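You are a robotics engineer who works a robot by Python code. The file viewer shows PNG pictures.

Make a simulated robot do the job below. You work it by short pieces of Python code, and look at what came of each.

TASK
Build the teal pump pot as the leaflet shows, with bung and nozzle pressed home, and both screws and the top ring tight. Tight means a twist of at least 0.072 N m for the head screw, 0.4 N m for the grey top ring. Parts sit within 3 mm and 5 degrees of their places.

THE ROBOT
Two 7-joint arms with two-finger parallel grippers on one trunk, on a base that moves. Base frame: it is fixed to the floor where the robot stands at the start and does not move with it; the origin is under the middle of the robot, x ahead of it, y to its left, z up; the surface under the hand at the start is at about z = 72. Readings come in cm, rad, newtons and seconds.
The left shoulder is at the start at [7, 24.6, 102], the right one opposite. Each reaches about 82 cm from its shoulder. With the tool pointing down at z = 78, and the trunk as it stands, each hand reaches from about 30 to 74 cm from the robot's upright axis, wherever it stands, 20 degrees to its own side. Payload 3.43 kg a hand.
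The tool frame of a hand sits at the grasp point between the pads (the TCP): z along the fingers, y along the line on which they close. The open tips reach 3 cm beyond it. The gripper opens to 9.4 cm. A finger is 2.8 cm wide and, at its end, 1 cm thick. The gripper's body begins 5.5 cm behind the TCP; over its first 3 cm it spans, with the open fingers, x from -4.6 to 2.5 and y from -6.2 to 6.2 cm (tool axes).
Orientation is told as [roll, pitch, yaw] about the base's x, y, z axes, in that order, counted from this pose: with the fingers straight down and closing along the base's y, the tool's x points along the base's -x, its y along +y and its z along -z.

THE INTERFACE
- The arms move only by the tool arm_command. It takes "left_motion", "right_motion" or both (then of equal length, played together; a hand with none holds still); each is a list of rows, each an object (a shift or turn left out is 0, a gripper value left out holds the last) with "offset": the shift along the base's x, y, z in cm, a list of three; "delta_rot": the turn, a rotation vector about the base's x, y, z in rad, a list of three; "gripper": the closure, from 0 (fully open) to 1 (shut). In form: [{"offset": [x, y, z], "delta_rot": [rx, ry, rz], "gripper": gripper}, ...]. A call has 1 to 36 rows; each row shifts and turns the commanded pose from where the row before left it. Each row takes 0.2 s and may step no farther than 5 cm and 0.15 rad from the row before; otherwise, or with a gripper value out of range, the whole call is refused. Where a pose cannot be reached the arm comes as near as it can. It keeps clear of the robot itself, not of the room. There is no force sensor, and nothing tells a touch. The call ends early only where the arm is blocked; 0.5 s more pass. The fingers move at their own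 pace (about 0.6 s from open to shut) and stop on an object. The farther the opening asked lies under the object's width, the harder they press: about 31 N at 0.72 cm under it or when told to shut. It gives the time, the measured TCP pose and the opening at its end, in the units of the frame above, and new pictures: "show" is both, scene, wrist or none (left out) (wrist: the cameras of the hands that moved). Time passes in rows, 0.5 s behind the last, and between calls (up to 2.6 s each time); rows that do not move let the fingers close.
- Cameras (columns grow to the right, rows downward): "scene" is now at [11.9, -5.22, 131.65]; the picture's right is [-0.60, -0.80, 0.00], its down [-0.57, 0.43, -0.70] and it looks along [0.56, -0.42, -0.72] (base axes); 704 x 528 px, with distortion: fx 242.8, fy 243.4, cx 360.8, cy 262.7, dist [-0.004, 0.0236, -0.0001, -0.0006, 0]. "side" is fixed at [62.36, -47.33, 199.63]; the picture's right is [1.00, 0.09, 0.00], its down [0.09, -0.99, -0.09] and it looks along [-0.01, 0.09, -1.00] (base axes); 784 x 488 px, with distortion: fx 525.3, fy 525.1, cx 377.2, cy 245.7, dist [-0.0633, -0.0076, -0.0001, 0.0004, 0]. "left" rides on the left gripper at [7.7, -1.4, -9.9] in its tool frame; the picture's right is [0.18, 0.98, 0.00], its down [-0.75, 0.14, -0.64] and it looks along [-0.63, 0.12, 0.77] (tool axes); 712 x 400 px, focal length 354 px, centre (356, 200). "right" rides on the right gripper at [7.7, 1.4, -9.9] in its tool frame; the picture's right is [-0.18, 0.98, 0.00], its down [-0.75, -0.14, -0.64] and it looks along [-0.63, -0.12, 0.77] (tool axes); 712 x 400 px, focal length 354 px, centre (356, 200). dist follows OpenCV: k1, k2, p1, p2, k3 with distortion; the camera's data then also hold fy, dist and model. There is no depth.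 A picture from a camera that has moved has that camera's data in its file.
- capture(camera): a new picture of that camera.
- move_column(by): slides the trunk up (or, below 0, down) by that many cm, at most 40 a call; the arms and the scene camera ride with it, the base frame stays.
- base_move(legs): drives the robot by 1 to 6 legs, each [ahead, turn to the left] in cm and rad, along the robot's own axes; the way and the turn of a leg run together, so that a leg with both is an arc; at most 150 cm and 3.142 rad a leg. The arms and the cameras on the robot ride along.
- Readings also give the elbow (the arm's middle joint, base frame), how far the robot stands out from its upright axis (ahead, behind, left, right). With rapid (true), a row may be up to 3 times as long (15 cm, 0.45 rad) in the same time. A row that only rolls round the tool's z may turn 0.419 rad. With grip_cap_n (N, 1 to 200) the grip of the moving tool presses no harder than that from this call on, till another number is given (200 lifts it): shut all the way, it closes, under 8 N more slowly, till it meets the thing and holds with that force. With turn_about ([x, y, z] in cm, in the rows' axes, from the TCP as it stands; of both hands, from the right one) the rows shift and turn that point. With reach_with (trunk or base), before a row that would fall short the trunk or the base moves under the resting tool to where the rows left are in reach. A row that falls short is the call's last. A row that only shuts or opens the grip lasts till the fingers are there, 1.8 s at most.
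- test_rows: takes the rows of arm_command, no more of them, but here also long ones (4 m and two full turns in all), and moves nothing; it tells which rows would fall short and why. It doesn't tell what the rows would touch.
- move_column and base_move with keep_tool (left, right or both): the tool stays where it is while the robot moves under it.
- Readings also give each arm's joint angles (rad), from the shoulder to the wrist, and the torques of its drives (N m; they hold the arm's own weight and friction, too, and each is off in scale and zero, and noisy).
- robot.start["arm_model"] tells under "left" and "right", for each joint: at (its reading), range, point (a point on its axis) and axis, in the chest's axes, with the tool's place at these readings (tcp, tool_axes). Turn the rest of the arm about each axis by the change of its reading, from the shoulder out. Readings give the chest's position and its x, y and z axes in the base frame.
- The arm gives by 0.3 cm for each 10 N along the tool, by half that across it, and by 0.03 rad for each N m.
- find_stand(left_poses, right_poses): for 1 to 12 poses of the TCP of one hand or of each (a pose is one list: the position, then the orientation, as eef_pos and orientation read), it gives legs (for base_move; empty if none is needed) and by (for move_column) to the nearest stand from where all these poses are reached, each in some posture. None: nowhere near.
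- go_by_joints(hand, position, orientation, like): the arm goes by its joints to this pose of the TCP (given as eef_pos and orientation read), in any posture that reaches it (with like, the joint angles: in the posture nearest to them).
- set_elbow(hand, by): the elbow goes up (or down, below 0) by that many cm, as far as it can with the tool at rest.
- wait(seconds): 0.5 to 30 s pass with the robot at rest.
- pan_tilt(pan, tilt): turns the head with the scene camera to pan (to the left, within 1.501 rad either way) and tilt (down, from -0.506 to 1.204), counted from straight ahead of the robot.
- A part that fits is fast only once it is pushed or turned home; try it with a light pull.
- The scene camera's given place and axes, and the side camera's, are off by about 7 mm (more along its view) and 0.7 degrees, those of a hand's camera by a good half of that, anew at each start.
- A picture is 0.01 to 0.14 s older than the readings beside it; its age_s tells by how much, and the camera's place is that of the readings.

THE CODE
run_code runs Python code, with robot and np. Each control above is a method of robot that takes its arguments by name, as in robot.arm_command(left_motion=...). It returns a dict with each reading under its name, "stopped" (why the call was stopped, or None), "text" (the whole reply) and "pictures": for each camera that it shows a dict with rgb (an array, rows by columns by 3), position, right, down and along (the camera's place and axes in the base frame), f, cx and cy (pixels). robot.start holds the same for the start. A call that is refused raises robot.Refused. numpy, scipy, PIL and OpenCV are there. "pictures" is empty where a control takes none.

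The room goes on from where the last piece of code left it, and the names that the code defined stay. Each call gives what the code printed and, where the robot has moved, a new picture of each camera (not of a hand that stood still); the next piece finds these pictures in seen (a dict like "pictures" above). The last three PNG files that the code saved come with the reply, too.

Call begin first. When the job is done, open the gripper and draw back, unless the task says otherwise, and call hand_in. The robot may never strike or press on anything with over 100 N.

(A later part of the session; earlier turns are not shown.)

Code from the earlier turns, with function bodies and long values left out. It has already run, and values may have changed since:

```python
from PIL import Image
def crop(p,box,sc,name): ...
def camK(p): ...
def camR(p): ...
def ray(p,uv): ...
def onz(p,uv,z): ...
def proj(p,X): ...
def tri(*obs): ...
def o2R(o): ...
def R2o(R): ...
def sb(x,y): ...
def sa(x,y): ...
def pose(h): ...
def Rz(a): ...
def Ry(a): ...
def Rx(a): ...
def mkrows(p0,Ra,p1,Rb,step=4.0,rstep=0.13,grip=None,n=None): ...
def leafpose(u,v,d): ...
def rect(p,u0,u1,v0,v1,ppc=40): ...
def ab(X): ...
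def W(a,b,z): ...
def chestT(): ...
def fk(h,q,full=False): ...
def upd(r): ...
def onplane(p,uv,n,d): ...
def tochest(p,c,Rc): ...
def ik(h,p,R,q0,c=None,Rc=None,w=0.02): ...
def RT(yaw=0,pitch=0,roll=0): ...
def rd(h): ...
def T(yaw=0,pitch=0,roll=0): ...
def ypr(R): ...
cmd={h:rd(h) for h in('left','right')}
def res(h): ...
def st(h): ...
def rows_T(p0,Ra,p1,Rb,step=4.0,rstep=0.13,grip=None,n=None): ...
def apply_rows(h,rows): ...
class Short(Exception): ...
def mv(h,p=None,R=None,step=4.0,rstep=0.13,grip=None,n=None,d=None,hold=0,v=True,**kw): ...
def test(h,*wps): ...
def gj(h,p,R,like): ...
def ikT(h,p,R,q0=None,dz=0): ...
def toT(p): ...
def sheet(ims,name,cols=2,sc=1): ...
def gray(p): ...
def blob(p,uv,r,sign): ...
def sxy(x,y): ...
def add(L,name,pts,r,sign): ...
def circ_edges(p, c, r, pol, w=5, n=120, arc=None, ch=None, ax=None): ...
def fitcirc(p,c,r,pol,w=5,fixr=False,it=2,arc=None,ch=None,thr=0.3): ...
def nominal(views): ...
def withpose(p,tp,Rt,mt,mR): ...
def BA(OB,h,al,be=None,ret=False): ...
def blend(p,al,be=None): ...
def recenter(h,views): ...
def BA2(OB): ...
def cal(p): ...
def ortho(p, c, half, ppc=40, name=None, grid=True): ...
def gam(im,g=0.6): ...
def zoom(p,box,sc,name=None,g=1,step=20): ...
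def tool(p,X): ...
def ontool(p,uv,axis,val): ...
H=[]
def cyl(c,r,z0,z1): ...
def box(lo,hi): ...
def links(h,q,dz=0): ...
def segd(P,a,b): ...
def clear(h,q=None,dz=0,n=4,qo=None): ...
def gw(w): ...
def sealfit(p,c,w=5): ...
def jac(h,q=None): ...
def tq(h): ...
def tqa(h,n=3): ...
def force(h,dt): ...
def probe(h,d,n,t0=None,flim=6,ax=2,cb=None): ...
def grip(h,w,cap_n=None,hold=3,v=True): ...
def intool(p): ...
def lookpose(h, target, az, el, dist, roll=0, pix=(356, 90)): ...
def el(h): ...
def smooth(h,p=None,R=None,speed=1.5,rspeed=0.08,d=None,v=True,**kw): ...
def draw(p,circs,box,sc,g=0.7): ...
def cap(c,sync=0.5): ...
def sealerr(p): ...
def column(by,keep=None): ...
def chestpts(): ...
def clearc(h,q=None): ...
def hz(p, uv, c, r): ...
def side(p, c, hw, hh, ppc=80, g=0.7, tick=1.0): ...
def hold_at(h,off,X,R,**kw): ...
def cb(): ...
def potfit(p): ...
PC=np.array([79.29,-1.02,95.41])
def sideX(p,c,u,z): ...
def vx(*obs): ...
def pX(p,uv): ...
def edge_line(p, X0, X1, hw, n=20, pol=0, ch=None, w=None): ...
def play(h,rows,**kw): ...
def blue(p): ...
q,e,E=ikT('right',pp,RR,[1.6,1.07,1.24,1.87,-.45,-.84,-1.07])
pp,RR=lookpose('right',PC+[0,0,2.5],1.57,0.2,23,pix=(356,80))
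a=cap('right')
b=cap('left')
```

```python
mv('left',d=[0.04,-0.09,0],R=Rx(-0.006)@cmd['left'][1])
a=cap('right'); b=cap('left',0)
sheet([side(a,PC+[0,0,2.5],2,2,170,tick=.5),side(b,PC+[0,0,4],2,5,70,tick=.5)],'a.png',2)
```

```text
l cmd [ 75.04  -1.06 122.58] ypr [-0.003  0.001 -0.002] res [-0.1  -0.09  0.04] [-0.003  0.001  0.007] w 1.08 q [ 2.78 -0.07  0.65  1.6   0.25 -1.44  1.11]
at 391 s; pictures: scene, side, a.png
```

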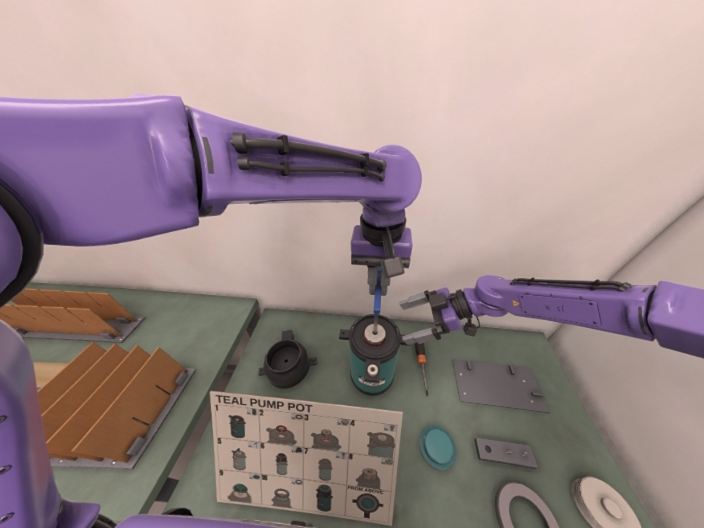

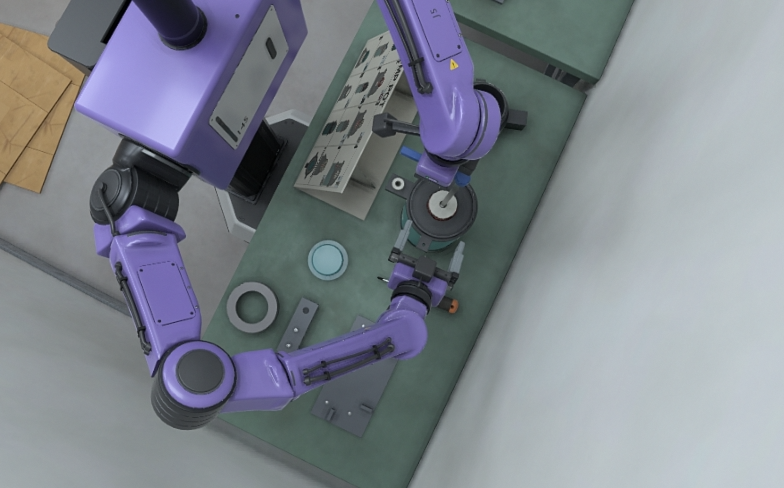

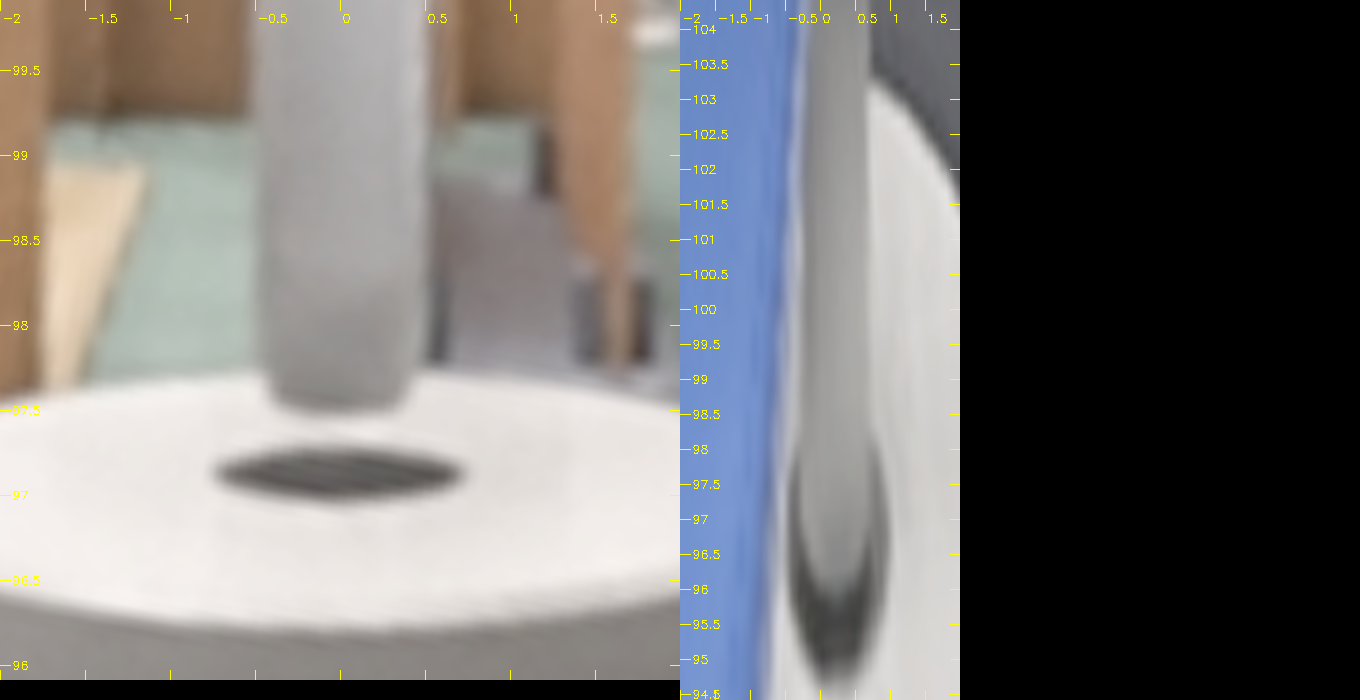

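```python
mv('left',d=[0,0,-0.2],v=False); t0=tqa('left',2).mean(0)
probe('left',[0,0,-0.4],6,t0=t0,flim=4)
pp,RR=lookpose('right',PC+[-5,0,2],1.7,0.2,25,pix=(356,80)); mv('right',pp,RR,v=False)
def feed(h,d,n,flim=4):
    d=np.array(d,float); u=d/np.linalg.norm(d); t0=tq(h)
    for i in range(n):
        mv(h,d=d,step=0.5,v=False); F=force(h,tq(h)-t0); t0=0.7*t0+0.3*tq(h); e=res(h)[0]
        print(np.round(cmd[h][0],2),'res',np.round(e,2),'F',np.round(F,1))
        if F@u>flim or e@u<-0.35: print('halt'); return False
    return True
feed('left',[0,0,-1.2],15); print(clear('left'))
a=cap('right'); b=cap('left')
Image.fromarray(side(a,PC+[-5,0,3],8,4,90)).save('a.png')
```

```text
[ 75.04  -1.06 121.98] res [ 0.13 -0.1  -0.1 ] F [-0.1 -0.3 -0.3] [ 0.08 -0.12  0.12  0.29  0.03  0.08  0.01] 
[ 75.04  -1.06 121.58] res [ 0.04 -0.05 -0.02] F [-0.4  0.3  1. ] [ 1.04 -0.35 -0.27  0.16  0.01 -0.01 -0.01] 
[ 75.04  -1.06 121.18] res [ 0.06 -0.03  0.01] F [-0.6  0.1 -0.3] [-0.39  0.27 -0.06  0.19  0.15 -0.06  0.02] 
[ 75.04  -1.06 120.78] res [ 0.08 -0.01  0.01] F [-0.3 -0.2  0.1] [-0.04 -0.26 -0.21 -0.27  0.18 -0.04  0.06] 
[ 75.04  -1.06 120.38] res [ 0.16 -0.05  0.23] F [-0.4 -0.9  0.2] [ 0.1  -0.27  0.4  -0.14  0.18  0.09  0.03] 
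[ 75.04  -1.06 119.98] res [ 0.03 -0.14  0.06] F [-0.1 -0.5 -0.4] [-0.1  -0.19  0.16  0.15  0.08  0.07 -0.03] 
[ 75.04  -1.06 118.78] res [ 0.14 -0.08  0.12] F [-0.5  0.2  0.1]
[ 75.04  -1.06 117.58] res [-0.04 -0.13  0.03] F [-0.8  0.2  0.5]
[ 75.04  -1.06 116.38] res [ 0.07 -0.15  0.05] F [-0.  -0.5 -1.1]
[ 75.04  -1.06 115.18] res [ 0.02 -0.13  0.02] F [-0.5  0.3 -0.3]
[ 75.04  -1.06 113.98] res [ 0.07  0.04 -0.07] F [ 0.5  0.5 -0.8]
[ 75.04  -1.06 112.78] res [0.1  0.   0.02] F [ 0.   0.4 -0.6]
[ 75.04  -1.06 111.58] res [ 0.04 -0.    0.07] F [-0.   0.3 -0.7]
[ 75.04  -1.06 110.38] res [ 0.02 -0.02  0.06] F [0.  0.2 0.1]
[ 75.04  -1.06 109.18] res [ 0.06  0.08 -0.01] F [-0.3  0.3  1.1]
[ 75.04  -1.06 107.98] res [-0.06 -0.03  0.11] F [-1.   0.2  1.8]
[ 75.04  -1.06 106.78] res [ 0.12 -0.09  0.12] F [-0.6  0.1  0.6]
[ 75.04  -1.06 105.58] res [-0.   -0.17 -0.  ] F [ 0.  -0.1  0.6]
[ 75.04  -1.06 104.38] res [-0.01 -0.05 -0.04] F [0.1 0.5 0.3]
[ 75.04  -1.06 103.18] res [-0.02 -0.17  0.16] F [-0.4 -0.2  0.4]
[ 75.04  -1.06 101.98] res [-0.06 -0.01  0.13] F [-0.3  0.1 -0.1]
[(5.4, 'rail', 'o_fing'), (7.1, 'fing', 'o_fing'), (7.6, 'rail', 'o_conn'), (8.8, 'rail', 'o_rail')]
at 412 s; pictures: scene, right, left, side, a.png
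```

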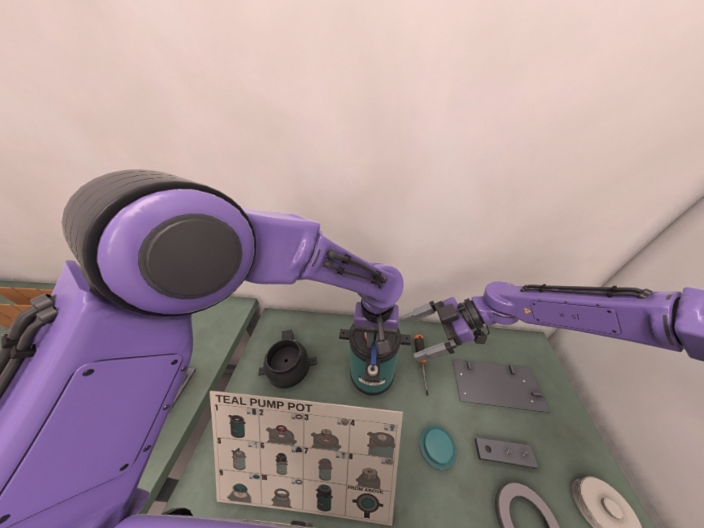

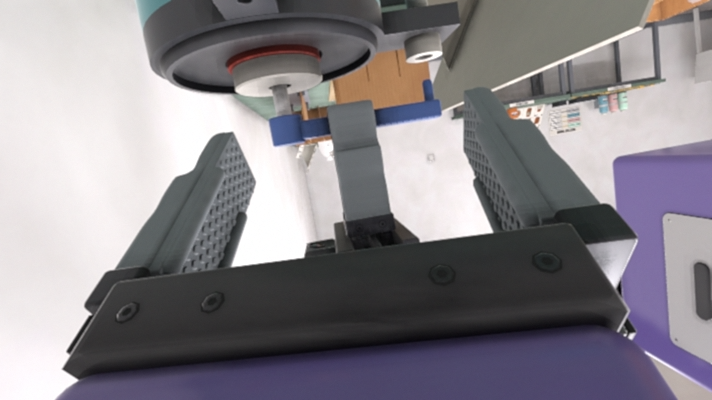

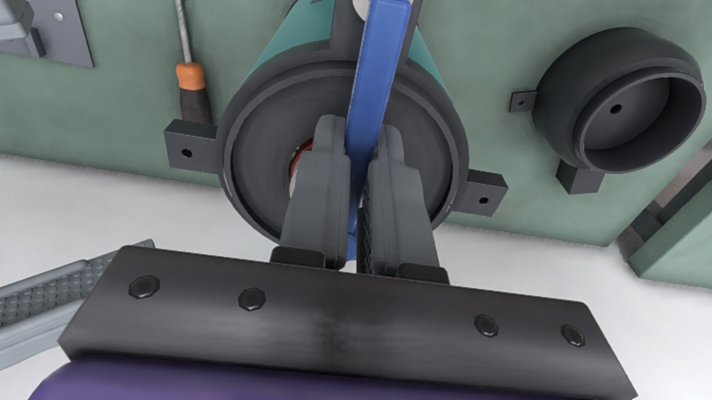

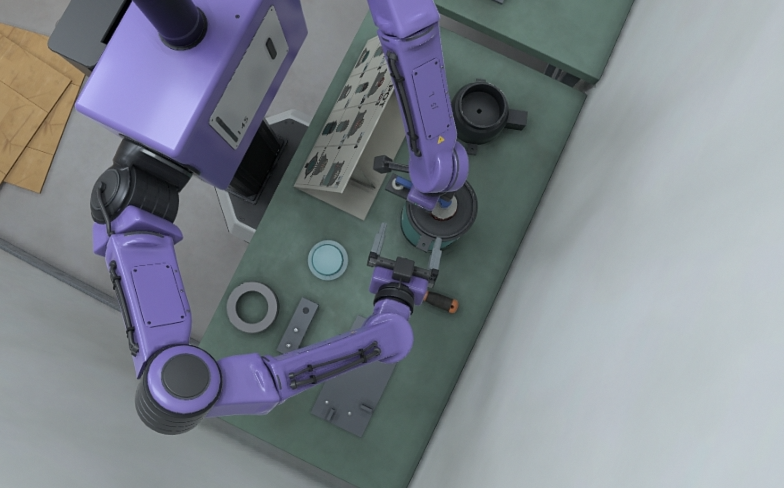

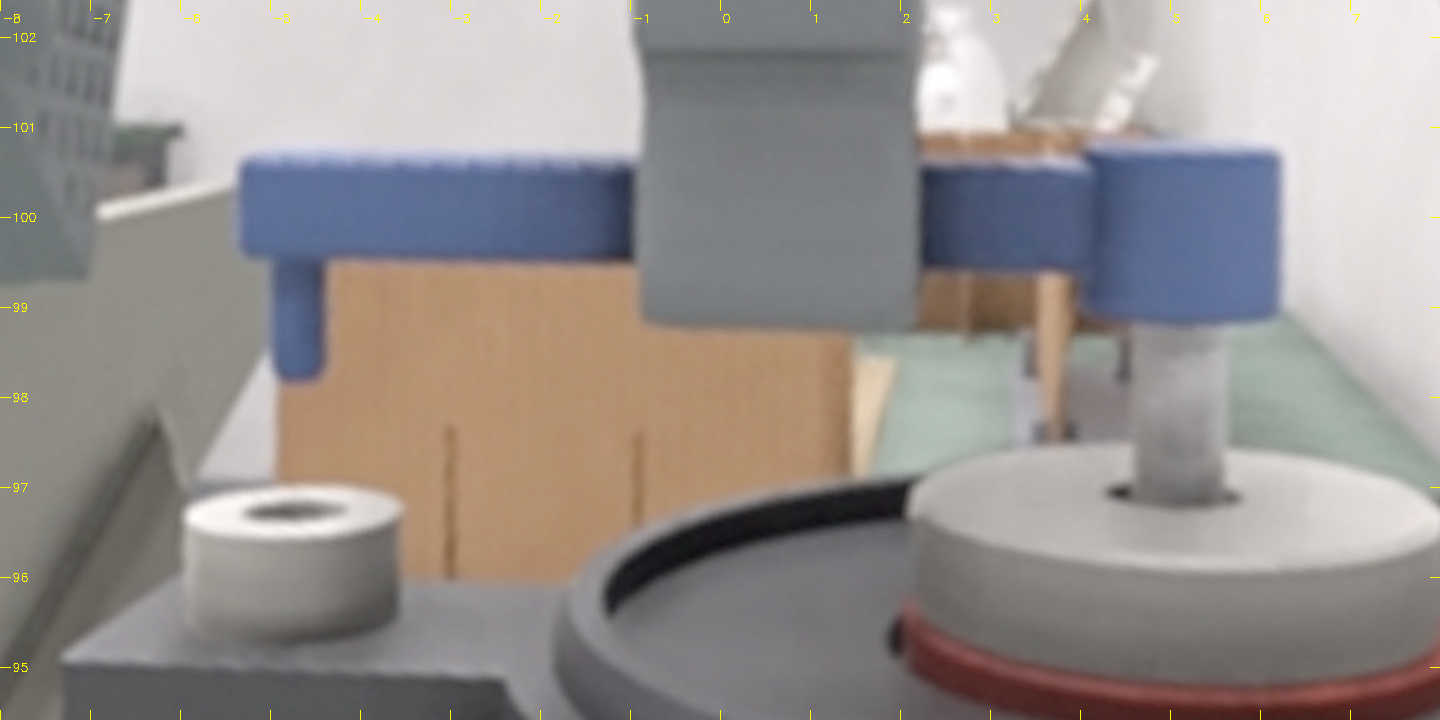

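```python
c,r,e,n=fitcirc(b,[69.4,-1.15,96.6],1.19,-1,w=4,arc=(-1.9,0.2),fixr=True); print('nozzle',c,e,n)
za=b['tp'][2]-1.4
E,ws=edge_line(b,[73,-1.06,za],[70,-1.06,za],0.6,4,ch=blue(b)-b['rgb'][...,0]); X=onz(b,E,za); print(X,ws,potfit(b))
db=c[1]-X[-1,1]; ang=float(np.clip(-db/9.75,-0.02,0.02)); print(db,ang)
mv('left',d=[0,-4.3*ang,-0.9],R=Rz(ang)@cmd['left'][1]); t0=tq('left')
probe('left',[0,0,-0.25],7,t0=t0,flim=3.5)
a=cap('right'); Image.fromarray(side(a,PC+[-5,0,2],8,3,90)).save('a.png')
```

```text
nozzle [69.447 -1.092 96.6  ] 0.0016034935172798415 44
[[ 72.997  -1.119 100.663]
 [ 71.997  -1.136 100.663]
 [ 70.998  -1.126 100.663]
 [ 69.998  -1.14  100.663]] [1.161 1.195 1.167 1.176] {'hR': array([79.258, -9.772, 95.41 ]), 'hL': array([79.213,  7.692, 95.41 ])}
0.04825412037076138 -0.004949140550847321
l cmd [ 75.04  -1.03 101.13] ypr [-0.003  0.001 -0.003] res [-0.08 -0.15 -0.11] [-0.001  0.005  0.   ] w 1.08 q [ 2.44 -0.24  0.53  1.73 -0.04 -0.82  0.96]
[ 75.04  -1.03 100.88] res [ 0.06 -0.09  0.03] F [-0.7  0.7  0. ] [-0.22  0.37 -0.11  0.62 -0.01 -0.11 -0.05] 
[ 75.04  -1.03 100.63] res [-0.02 -0.1  -0.08] F [-0.3  1.1  0.1] [-0.34  0.36 -0.51  0.09  0.04 -0.21 -0.02] 
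[ 75.04  -1.03 100.38] res [-0.04 -0.1   0.13] F [-0.7  0.8 -0.4] [-0.42  0.3  -0.25  0.76  0.02 -0.13 -0.05] 
[ 75.04  -1.03 100.13] res [-0.03 -0.16 -0.01] F [-1.6  1.   1.1] [-0.13  1.01 -0.02  1.06  0.11 -0.16 -0.11] 
[75.04 -1.03 99.88] res [ 0.08 -0.16  0.09] F [-0.5  0.2 -4.2] [-1.85 -0.56 -0.11  1.18  0.   -0.08 -0.03]
at 416 s; pictures: scene, left, side, a.png
```

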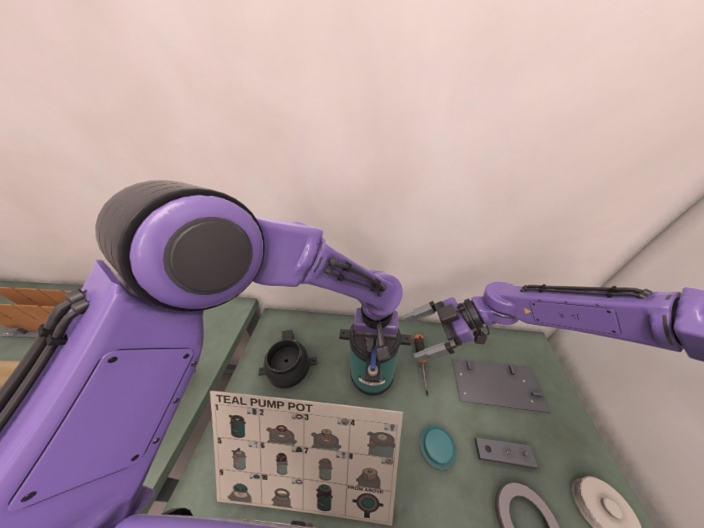

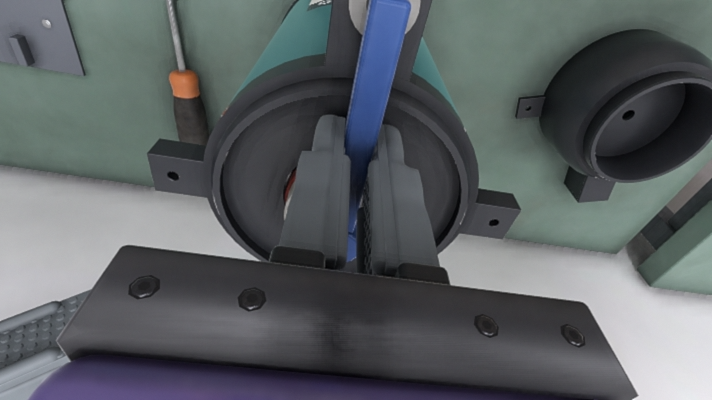

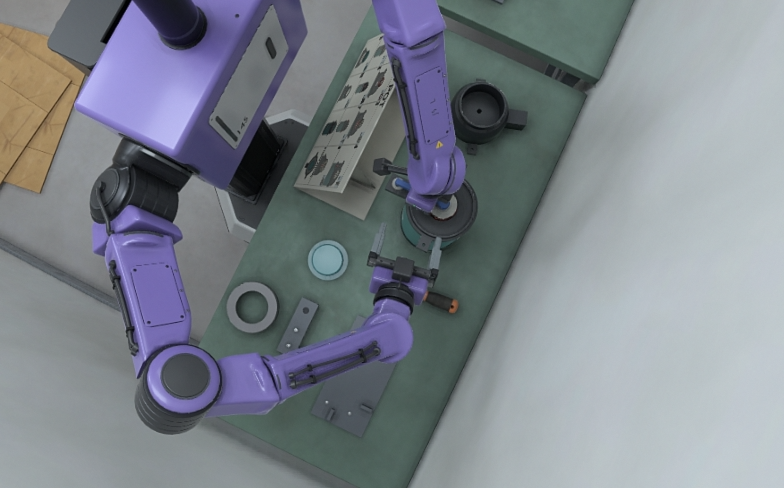

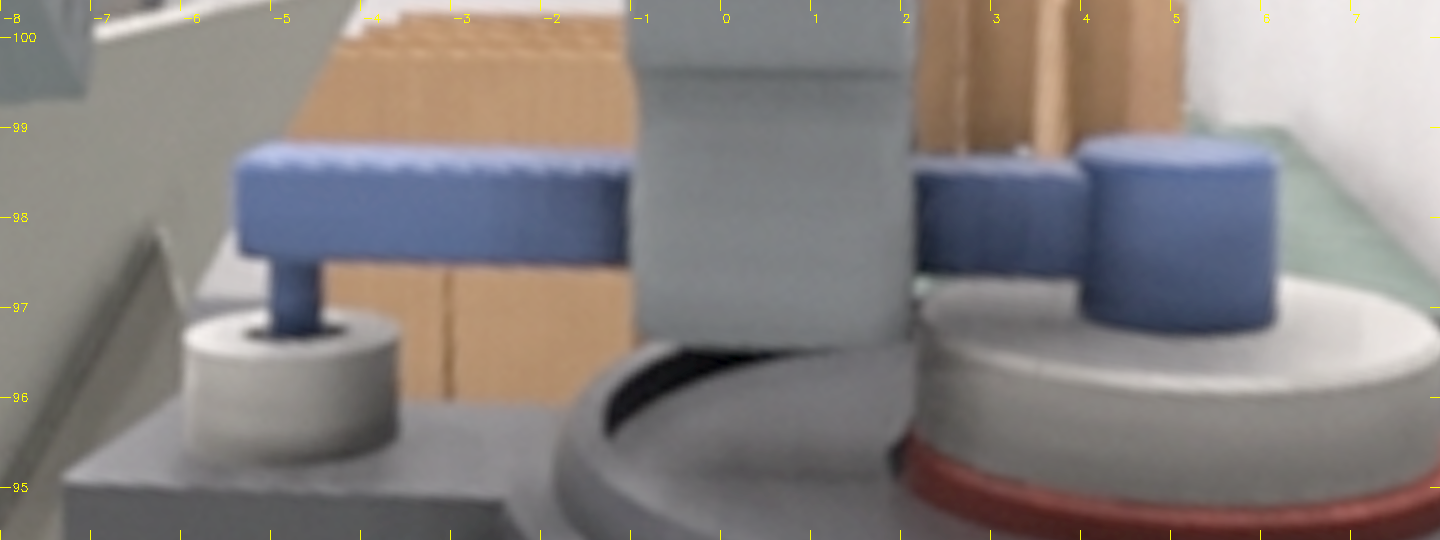

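```python
mv('left',d=[0,0,0.1],v=False); grip('left',3.5); mv('left',d=[0,0,5],step=1.5,v=False); grip('left',9.4)
mv('left',[72,-1,106],T(0,0.1)); b=cap('left'); a=cap('right')
Image.fromarray(side(a,PC+[-5,0,2],8,3,90)).save('a.png')
print(potfit(b))
hc=np.array([78.36,27.84,76.17])
for p in H[:3]:
    print(onz(p,blob(p,proj(p,hc),9,-1),76.17))
sheet([gam(ortho(p,[78.4,27.8,z],13,26)) for p,z in((H[0],72.5),(H[0],81.5),(H[2],81.5),(H[1],81.5))],'b.png')
```

```text
l cmd [75.04 -1.03 99.98] ypr [-0.003  0.001 -0.003] res [ 0.1  -0.19 -0.01] [ 0.001 -0.002  0.001] w 3.48 q [ 2.41 -0.24  0.53  1.73 -0.09 -0.79  0.99]
l cmd [ 75.04  -1.03 104.98] ypr [-0.003  0.001 -0.003] res [-0.02 -0.19 -0.12] [ 0.001 -0.002  0.001] w 9.39 q [ 2.5  -0.18  0.58  1.74 -0.06 -0.92  1.03]
l cmd [ 72.  -1. 106.] ypr [-0.   0.1 -0. ] res [-0.05 -0.19 -0.07] [-0.002 -0.005 -0.002] w 9.39 q [ 2.52 -0.14  0.62  1.78  0.02 -1.01  1.04]
{'hR': array([79.787, -9.68 , 95.41 ]), 'hL': array([79.186,  7.579, 95.41 ])}
[78.34  27.787 76.17 ]
[78.365 27.861 76.17 ]
[78.327 27.827 76.17 ]
at 421 s; pictures: scene, left, side, a.png, b.png
```

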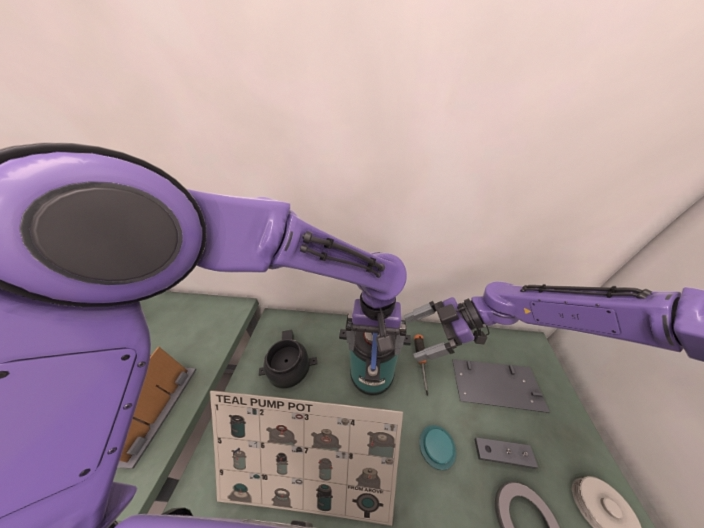

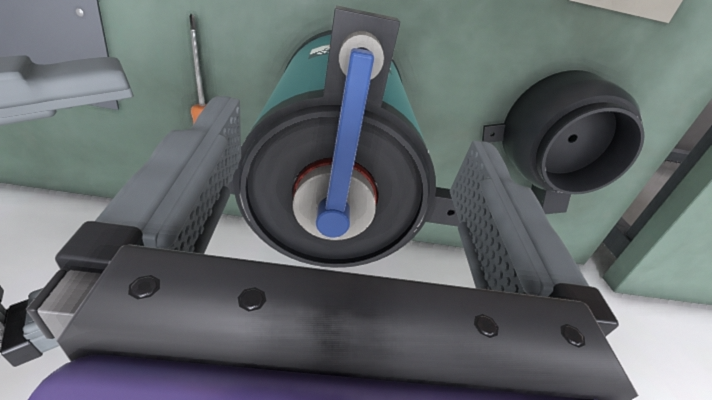

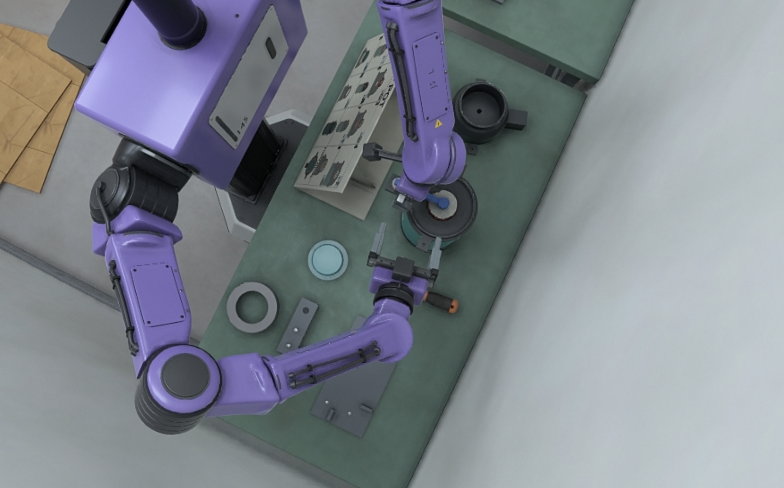

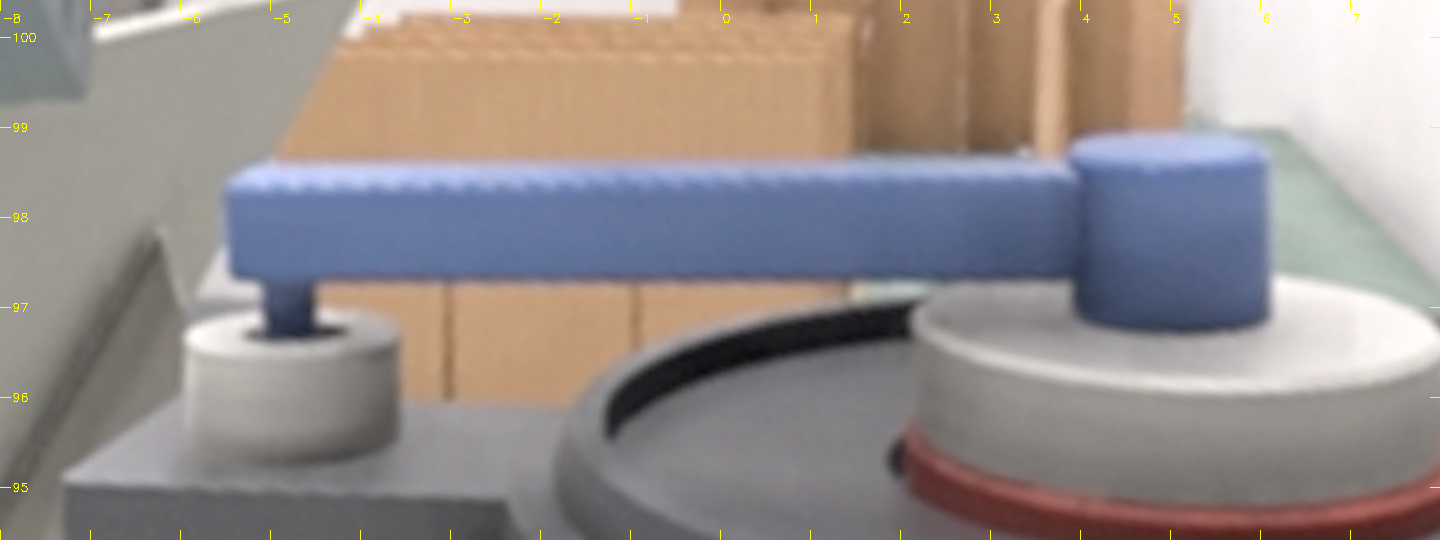

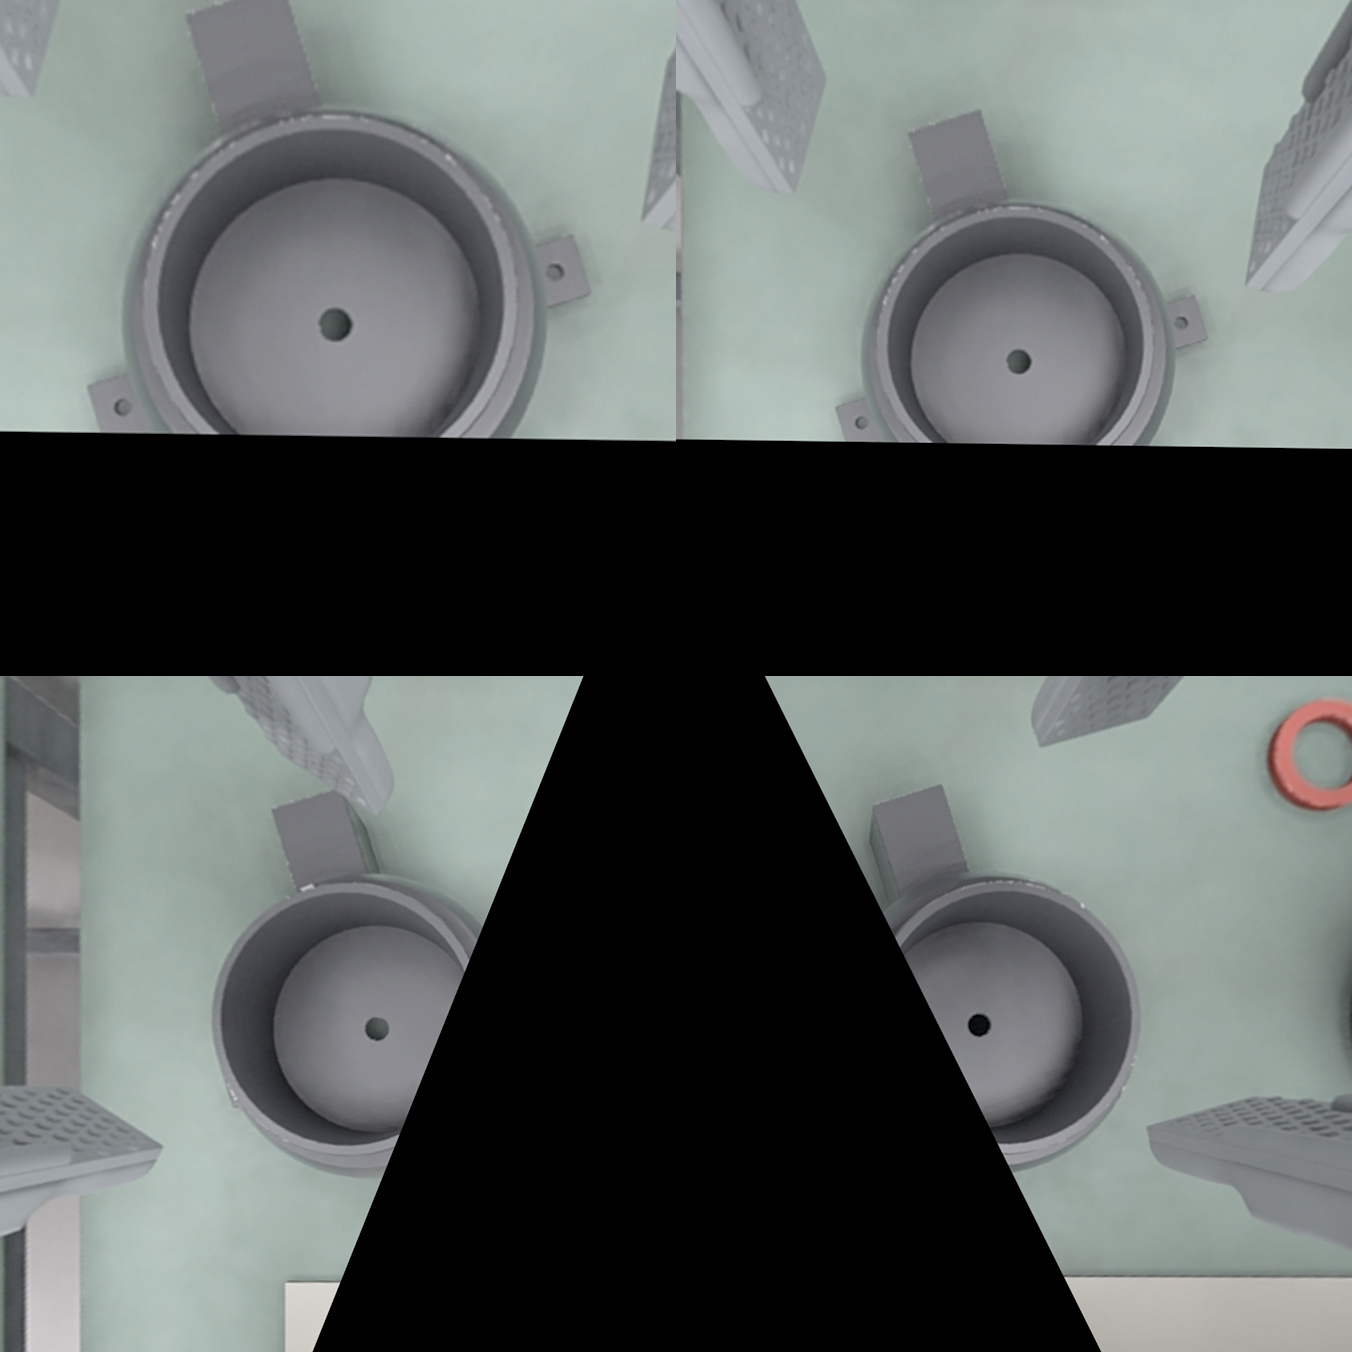

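```python
hc=np.array([78.35,27.81,76.17]); hang=0.302
mv('right',[76,-22,108],T(1.57,-0.9))
mv('left',[78,26,102],T(-1.0)); print(el('left'))
pp,RR=lookpose('left',hc+[0,0,1.5],-1.75,0.4,27,pix=(356,110)); q,e,E=ikT('left',pp,RR); print(pp,q,e,E,clear('left',q))
mv('left',pp+[0,0,7],RR); mv('left',pp,RR); HS=cap('left'); print(clear('left'))
Image.fromarray(side(HS,hc+[0,0,1],13,8,58,g=0.5)).save('a.png')
```

```text
r cmd [ 76. -22. 108.] ypr [ 1.57 -0.9   0.  ] res [-0.29 -0.04  0.12] [-0.001 -0.005  0.001] w 9.38 q [ 2.55  0.9   0.21  1.95  0.27 -0.97 -1.58]
l cmd [ 78.  26. 102.] ypr [-1.  0.  0.] res [-0.28 -0.02 -0.08] [ 0.     0.004 -0.003] w 9.39 q [ 2.48  0.6   0.29  1.93 -0.66 -0.99 -0.15]
[ 54.5  38.6 141.8]
[80.952 39.724 86.022] [ 1.387  0.836  0.883  0.754  0.152 -1.671 -1.794] 0.00016499725497841388 [ 57.753  43.101 118.536] [(2.7, 'cam', 'wood'), (6.7, 'wrist', 'wood'), (7.9, 'hand', 'wood'), (7.9, 'fore', 'wood')]
l cmd [80.95 39.72 93.02] ypr [-1.793 -0.729 -0.039] res [-0.21  0.13 -0.06] [-0.003 -0.    -0.004] w 9.39 q [ 1.66  0.96  0.76  1.    0.11 -1.67 -1.69]
l cmd [80.95 39.72 86.02] ypr [-1.793 -0.729 -0.039] res [-0.25 -0.07 -0.08] [-0.002  0.    -0.003] w 9.39 q [ 1.42  0.83  0.8   0.77  0.21 -1.65 -1.83]
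[(2.6, 'cam', 'wood'), (6.5, 'wrist', 'wood'), (7.7, 'fore', 'wood'), (7.8, 'hand', 'wood')]
at 428 s; pictures: scene, right, left, side, a.png
```

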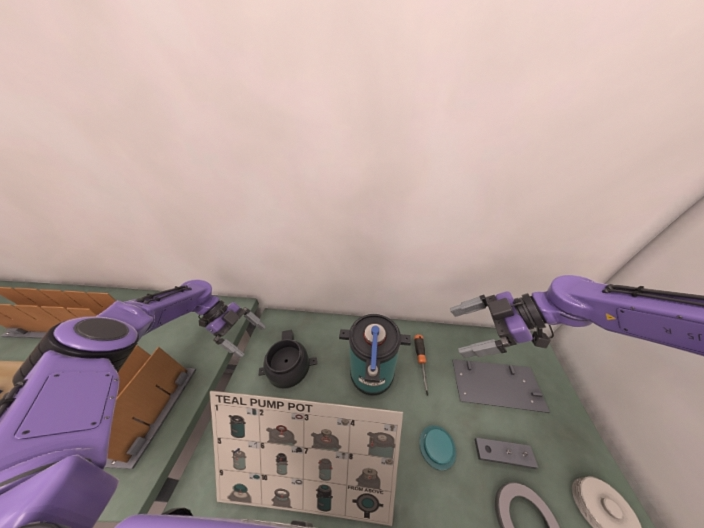

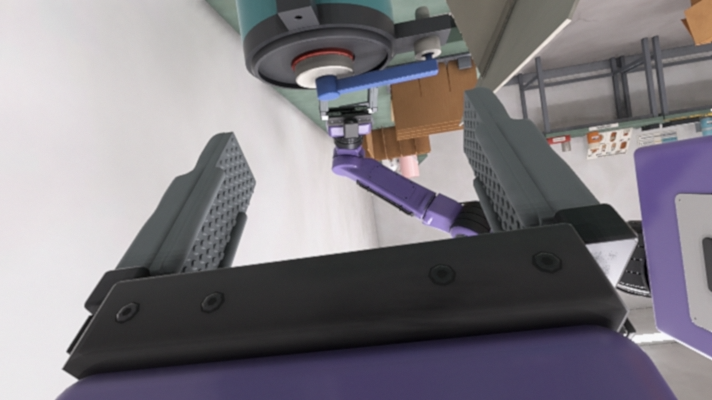

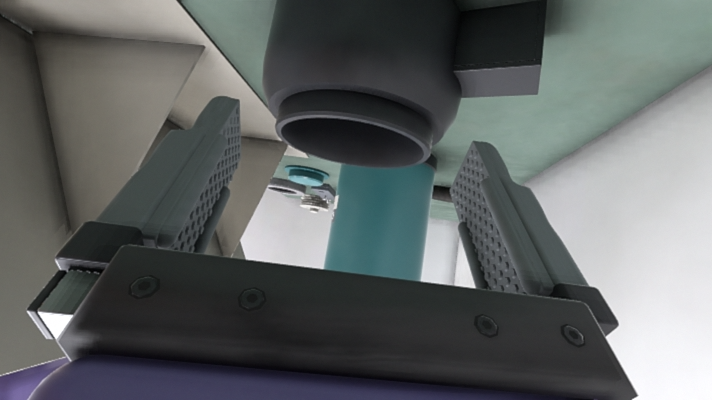

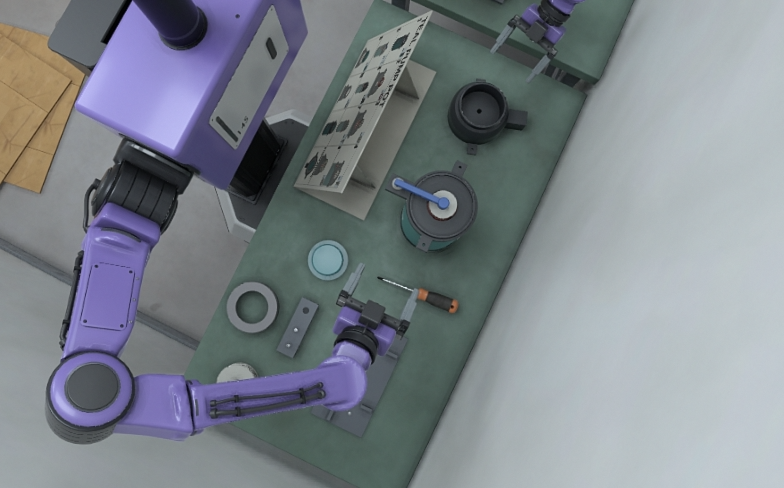

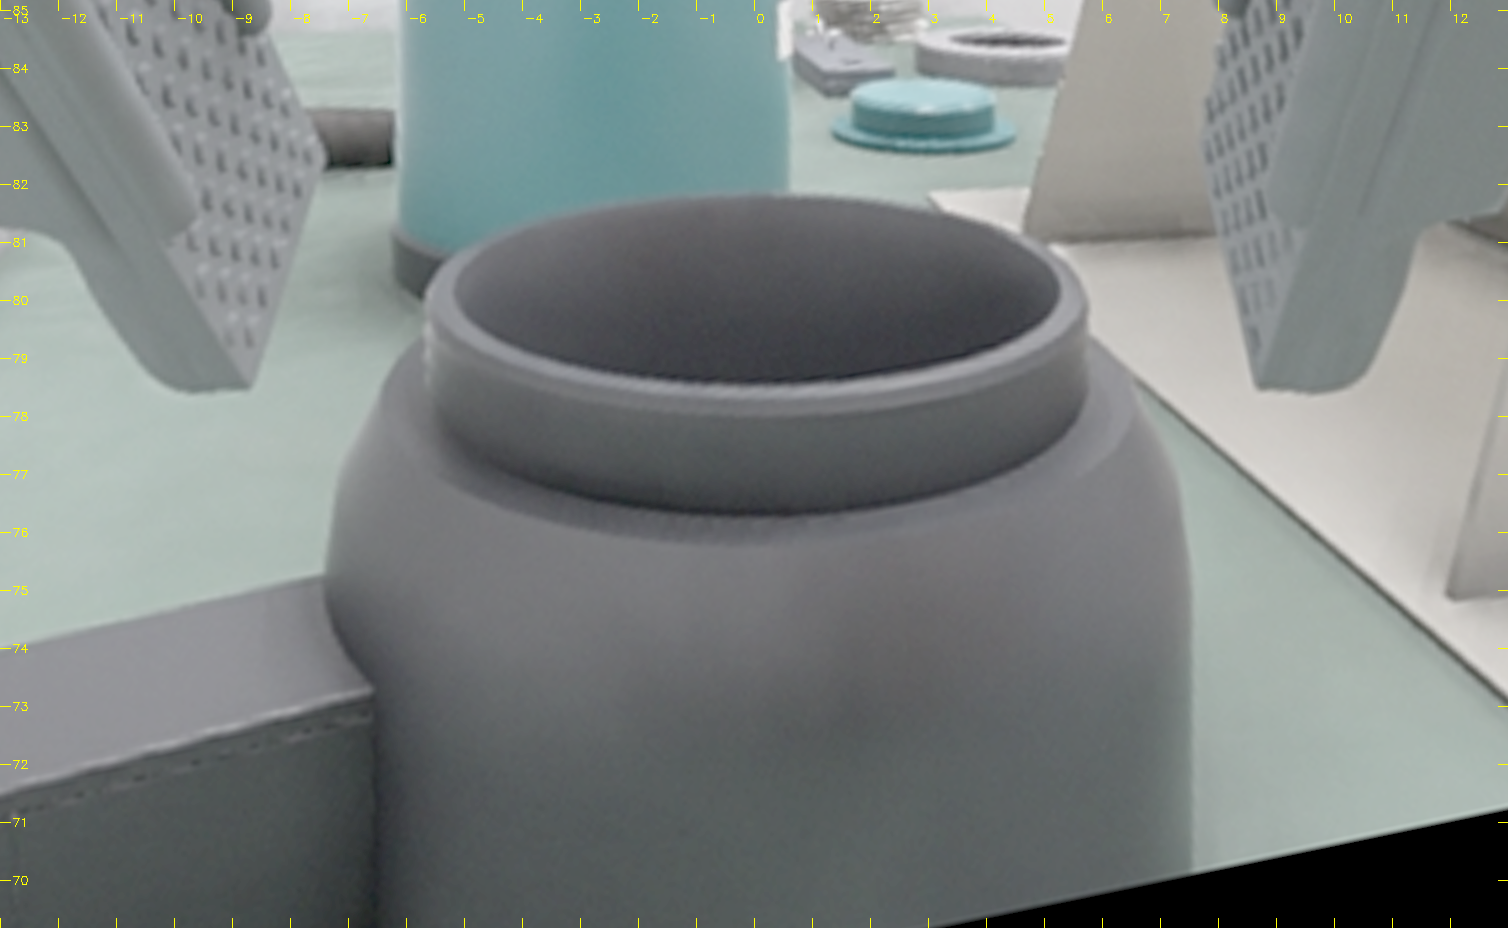

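```python
mv('left',[80,34,96],T(-1.8,-0.3)); yh=hang-np.pi
mv('left',[hc[0],hc[1],94],T(yh)); grip('left',6.0); a=cap('left')
mv('left',[hc[0],hc[1],86],T(yh),step=2); b=cap('left'); print(clear('left'))
ob=[]
for p in (H[0],H[1],H[2],a,b):
    try:
        c,r,e,n=fitcirc(p,[hc[0],hc[1],80.3],5.1,1,w=5); print(c,r,e,n); ob.append((p,proj(p,c)))
    except Exception as ex: print(ex)
print(tri(*ob))
print(onz(b,blob(b,proj(b,hc),13,-1),76.17),b['tp'])
Image.fromarray(draw(b,[([hc[0],hc[1],80.3],5.1,(0,255,0))],(180,0,540,260),4)).save('a.png')
```

```text
l cmd [80. 34. 96.] ypr [-1.8 -0.3 -0. ] res [ 0.03 -0.09  0.12] [ 0.005 -0.001 -0.001] w 9.39 q [ 2.16  0.98  0.47  1.61 -0.55 -1.16 -1.34]
l cmd [78.35 27.81 94.  ] ypr [-2.84 -0.    0.  ] res [ 0.05 -0.04 -0.03] [ 0.001 -0.001  0.002] w 9.39 q [ 2.11  0.84  0.55  1.84 -1.04 -1.08 -1.81]
l cmd [78.35 27.81 94.  ] ypr [-2.84 -0.    0.  ] res [ 0.07 -0.03 -0.04] [ 0.001 -0.001  0.002] w 5.98 q [ 2.11  0.84  0.55  1.84 -1.04 -1.08 -1.81]
l cmd [78.35 27.81 86.  ] ypr [-2.84  0.    0.  ] res [ 0.01  0.01 -0.01] [0.001 0.001 0.002] w 5.98 q [ 1.88  0.76  0.56  1.71 -1.16 -0.9  -1.84]
[(9.2, 'rail', 'head'), (9.8, 'conn', 'head'), (11.0, 'hand', 'head'), (12.4, 'rail', 'pot')]
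[78.375 27.8   80.3  ] 5.159503953466169 0.005861297875676463 93
[78.381 27.806 80.3  ] 5.148560603658662 0.0007978681980969071 79
[78.361 27.868 80.3  ] 5.153697866961808 0.005202019431084892 90
[78.277 27.807 80.3  ] 5.1496910469415695 0.0044061095887149015 90
[78.331 27.832 80.3  ] 5.16344910231282 0.0037102791798124812 82
(array([78.352, 27.828, 80.4  ]), [array([ 0.4, -0.1]), array([-0.4, -0.1]), array([-0.1, -0.1]), array([ 0.2, -0.7]), array([0.3, 0.7])])
[78.404 27.874 76.17 ] [78.319 27.819 85.99 ]
at 435 s; pictures: scene, left, side, a.png
```

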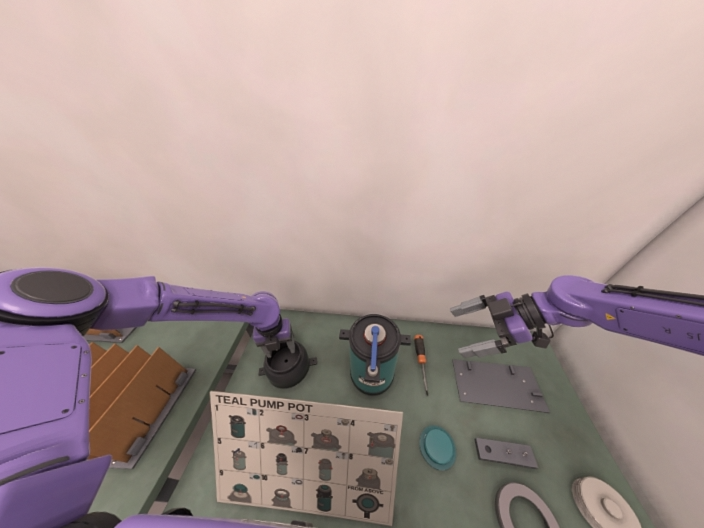

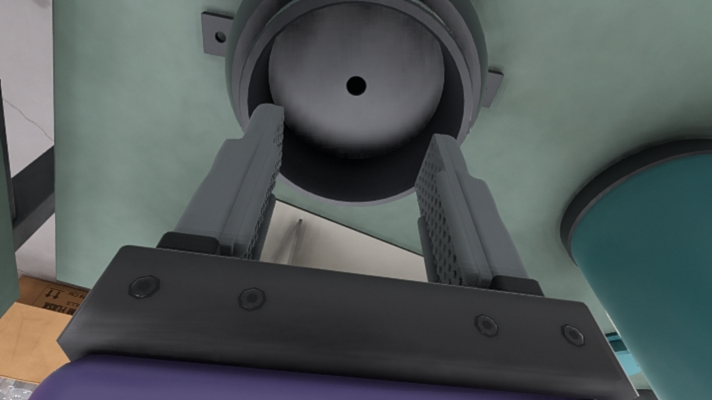

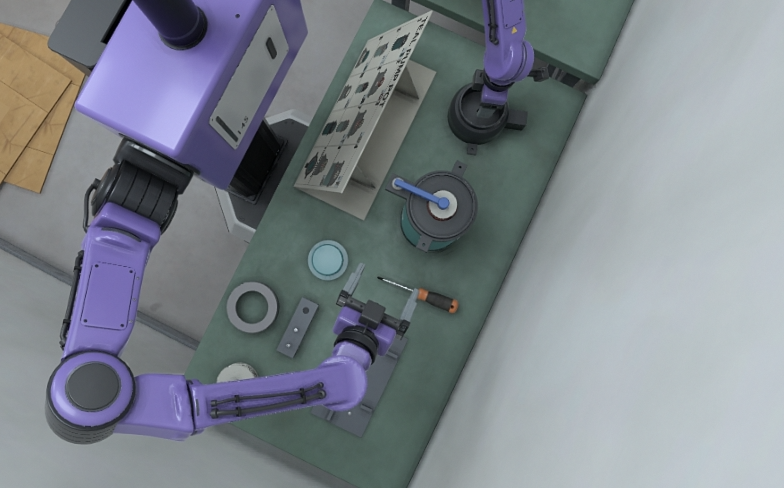

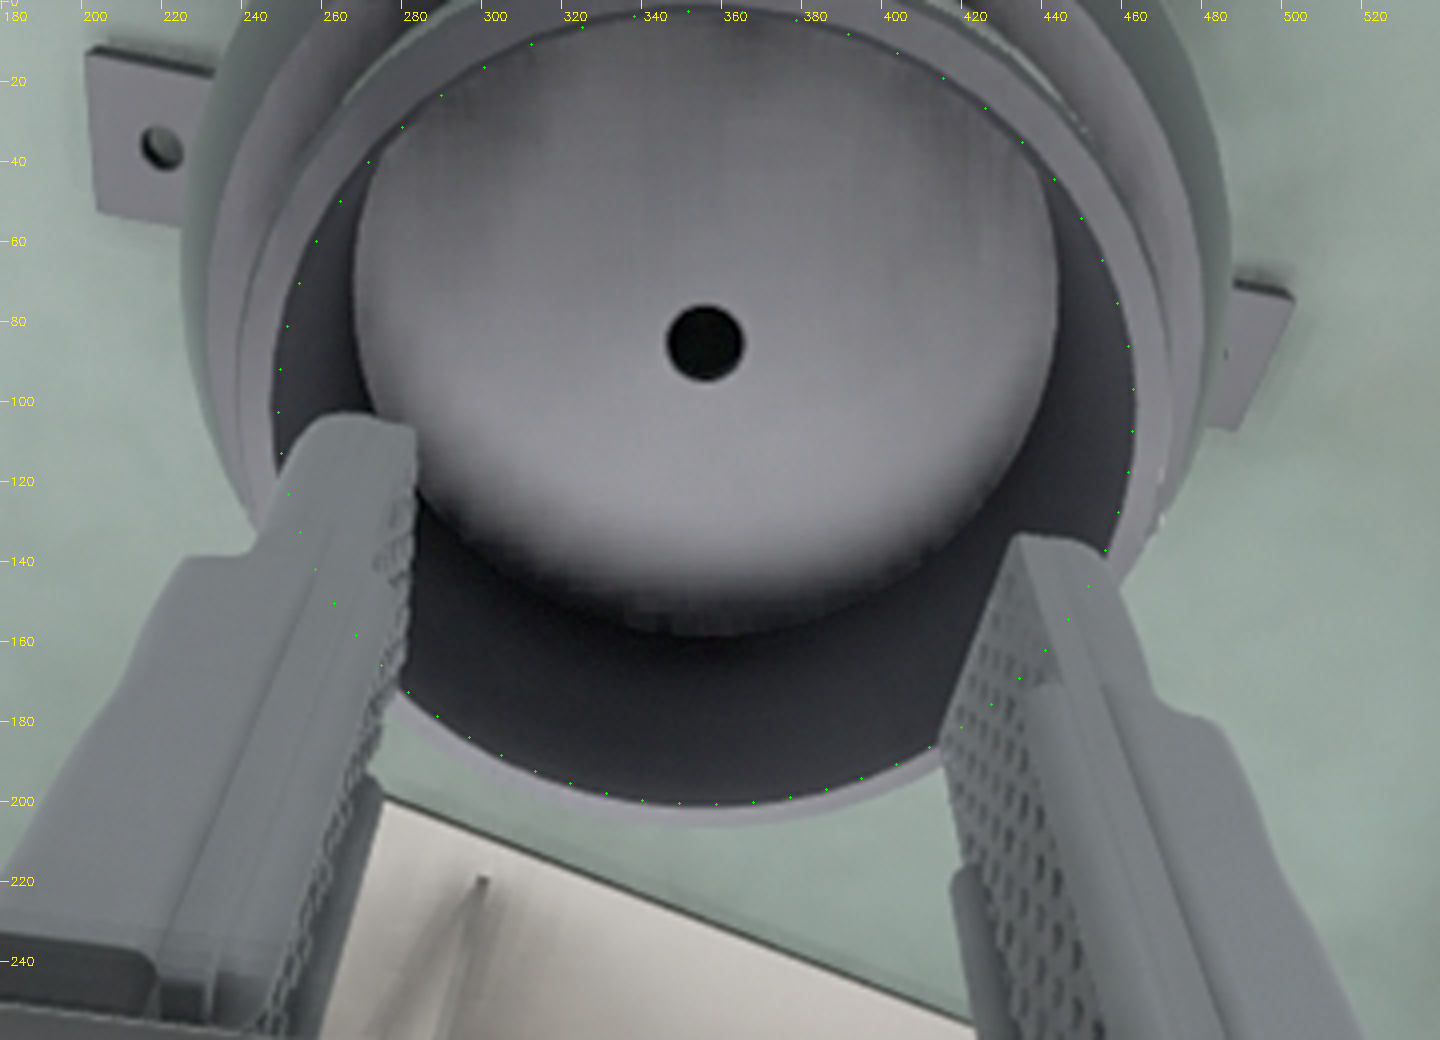

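```python
mv('left',[78.37,27.85,80.75],T(yh),step=1.3); mv('left',d=[0,0,0.05],v=False); t0=tqa('left',2).mean(0)
for w in(7.0,7.6,8.2,8.8): grip('left',w,200,hold=2)
a=cap('left',0)
smooth('left',d=[0,0,1.2],speed=0.3); print(force('left',tqa('left',3).mean(0)-t0)); b=cap('left',0)
mv('left',hold=10); c=cap('left',0)
for p in(a,b,c): print(blob(p,proj(intool(p),[0,0,-4.6]),16,-1))
sheet([gam(p['rgb']) for p in(a,c)],'a.png')
```

```text
l cmd [78.37 27.85 80.75] ypr [-2.84  0.    0.  ] res [ 0.06  0.03 -0.03] [0.003 0.002 0.004] w 5.98 q [ 1.74  0.7   0.57  1.61 -1.2  -0.8  -1.87]
l cmd [78.37 27.85 80.8 ] ypr [-2.84  0.    0.  ] res [0.06 0.13 0.02] [ 0.003 -0.     0.002] w 7.0 q [ 1.74  0.7   0.57  1.61 -1.2  -0.8  -1.87]
l cmd [78.37 27.85 80.8 ] ypr [-2.84  0.    0.  ] res [0.07 0.14 0.06] [0.003 0.002 0.002] w 7.58 q [ 1.75  0.7   0.57  1.61 -1.2  -0.8  -1.87]
l cmd [78.37 27.85 80.8 ] ypr [-2.84  0.    0.  ] res [0.08 0.14 0.06] [0.003 0.002 0.002] w 7.69 q [ 1.75  0.7   0.57  1.61 -1.19 -0.8  -1.87]
l cmd [78.37 27.85 80.8 ] ypr [-2.84  0.    0.  ] res [0.09 0.15 0.06] [0.003 0.002 0.002] w 7.77 q [ 1.75  0.7   0.57  1.61 -1.19 -0.8  -1.87]
l cmd [78.37 27.85 82.  ] ypr [-2.84  0.    0.  ] res [ 0.2   0.08 -0.02] [0.003 0.002 0.002] w 7.77 q [ 1.78  0.71  0.56  1.63 -1.18 -0.82 -1.87]
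[-0.048 -0.2    2.267]
l cmd [78.37 27.85 82.  ] ypr [-2.84  0.    0.  ] res [0.23 0.08 0.01] [0.003 0.002 0.002] w 7.77 q [ 1.78  0.71  0.56  1.63 -1.18 -0.82 -1.87]
[353.869 131.798]
[353.854 131.76 ]
[353.849 131.764]
at 456 s; pictures: scene, left, side, a.png
```

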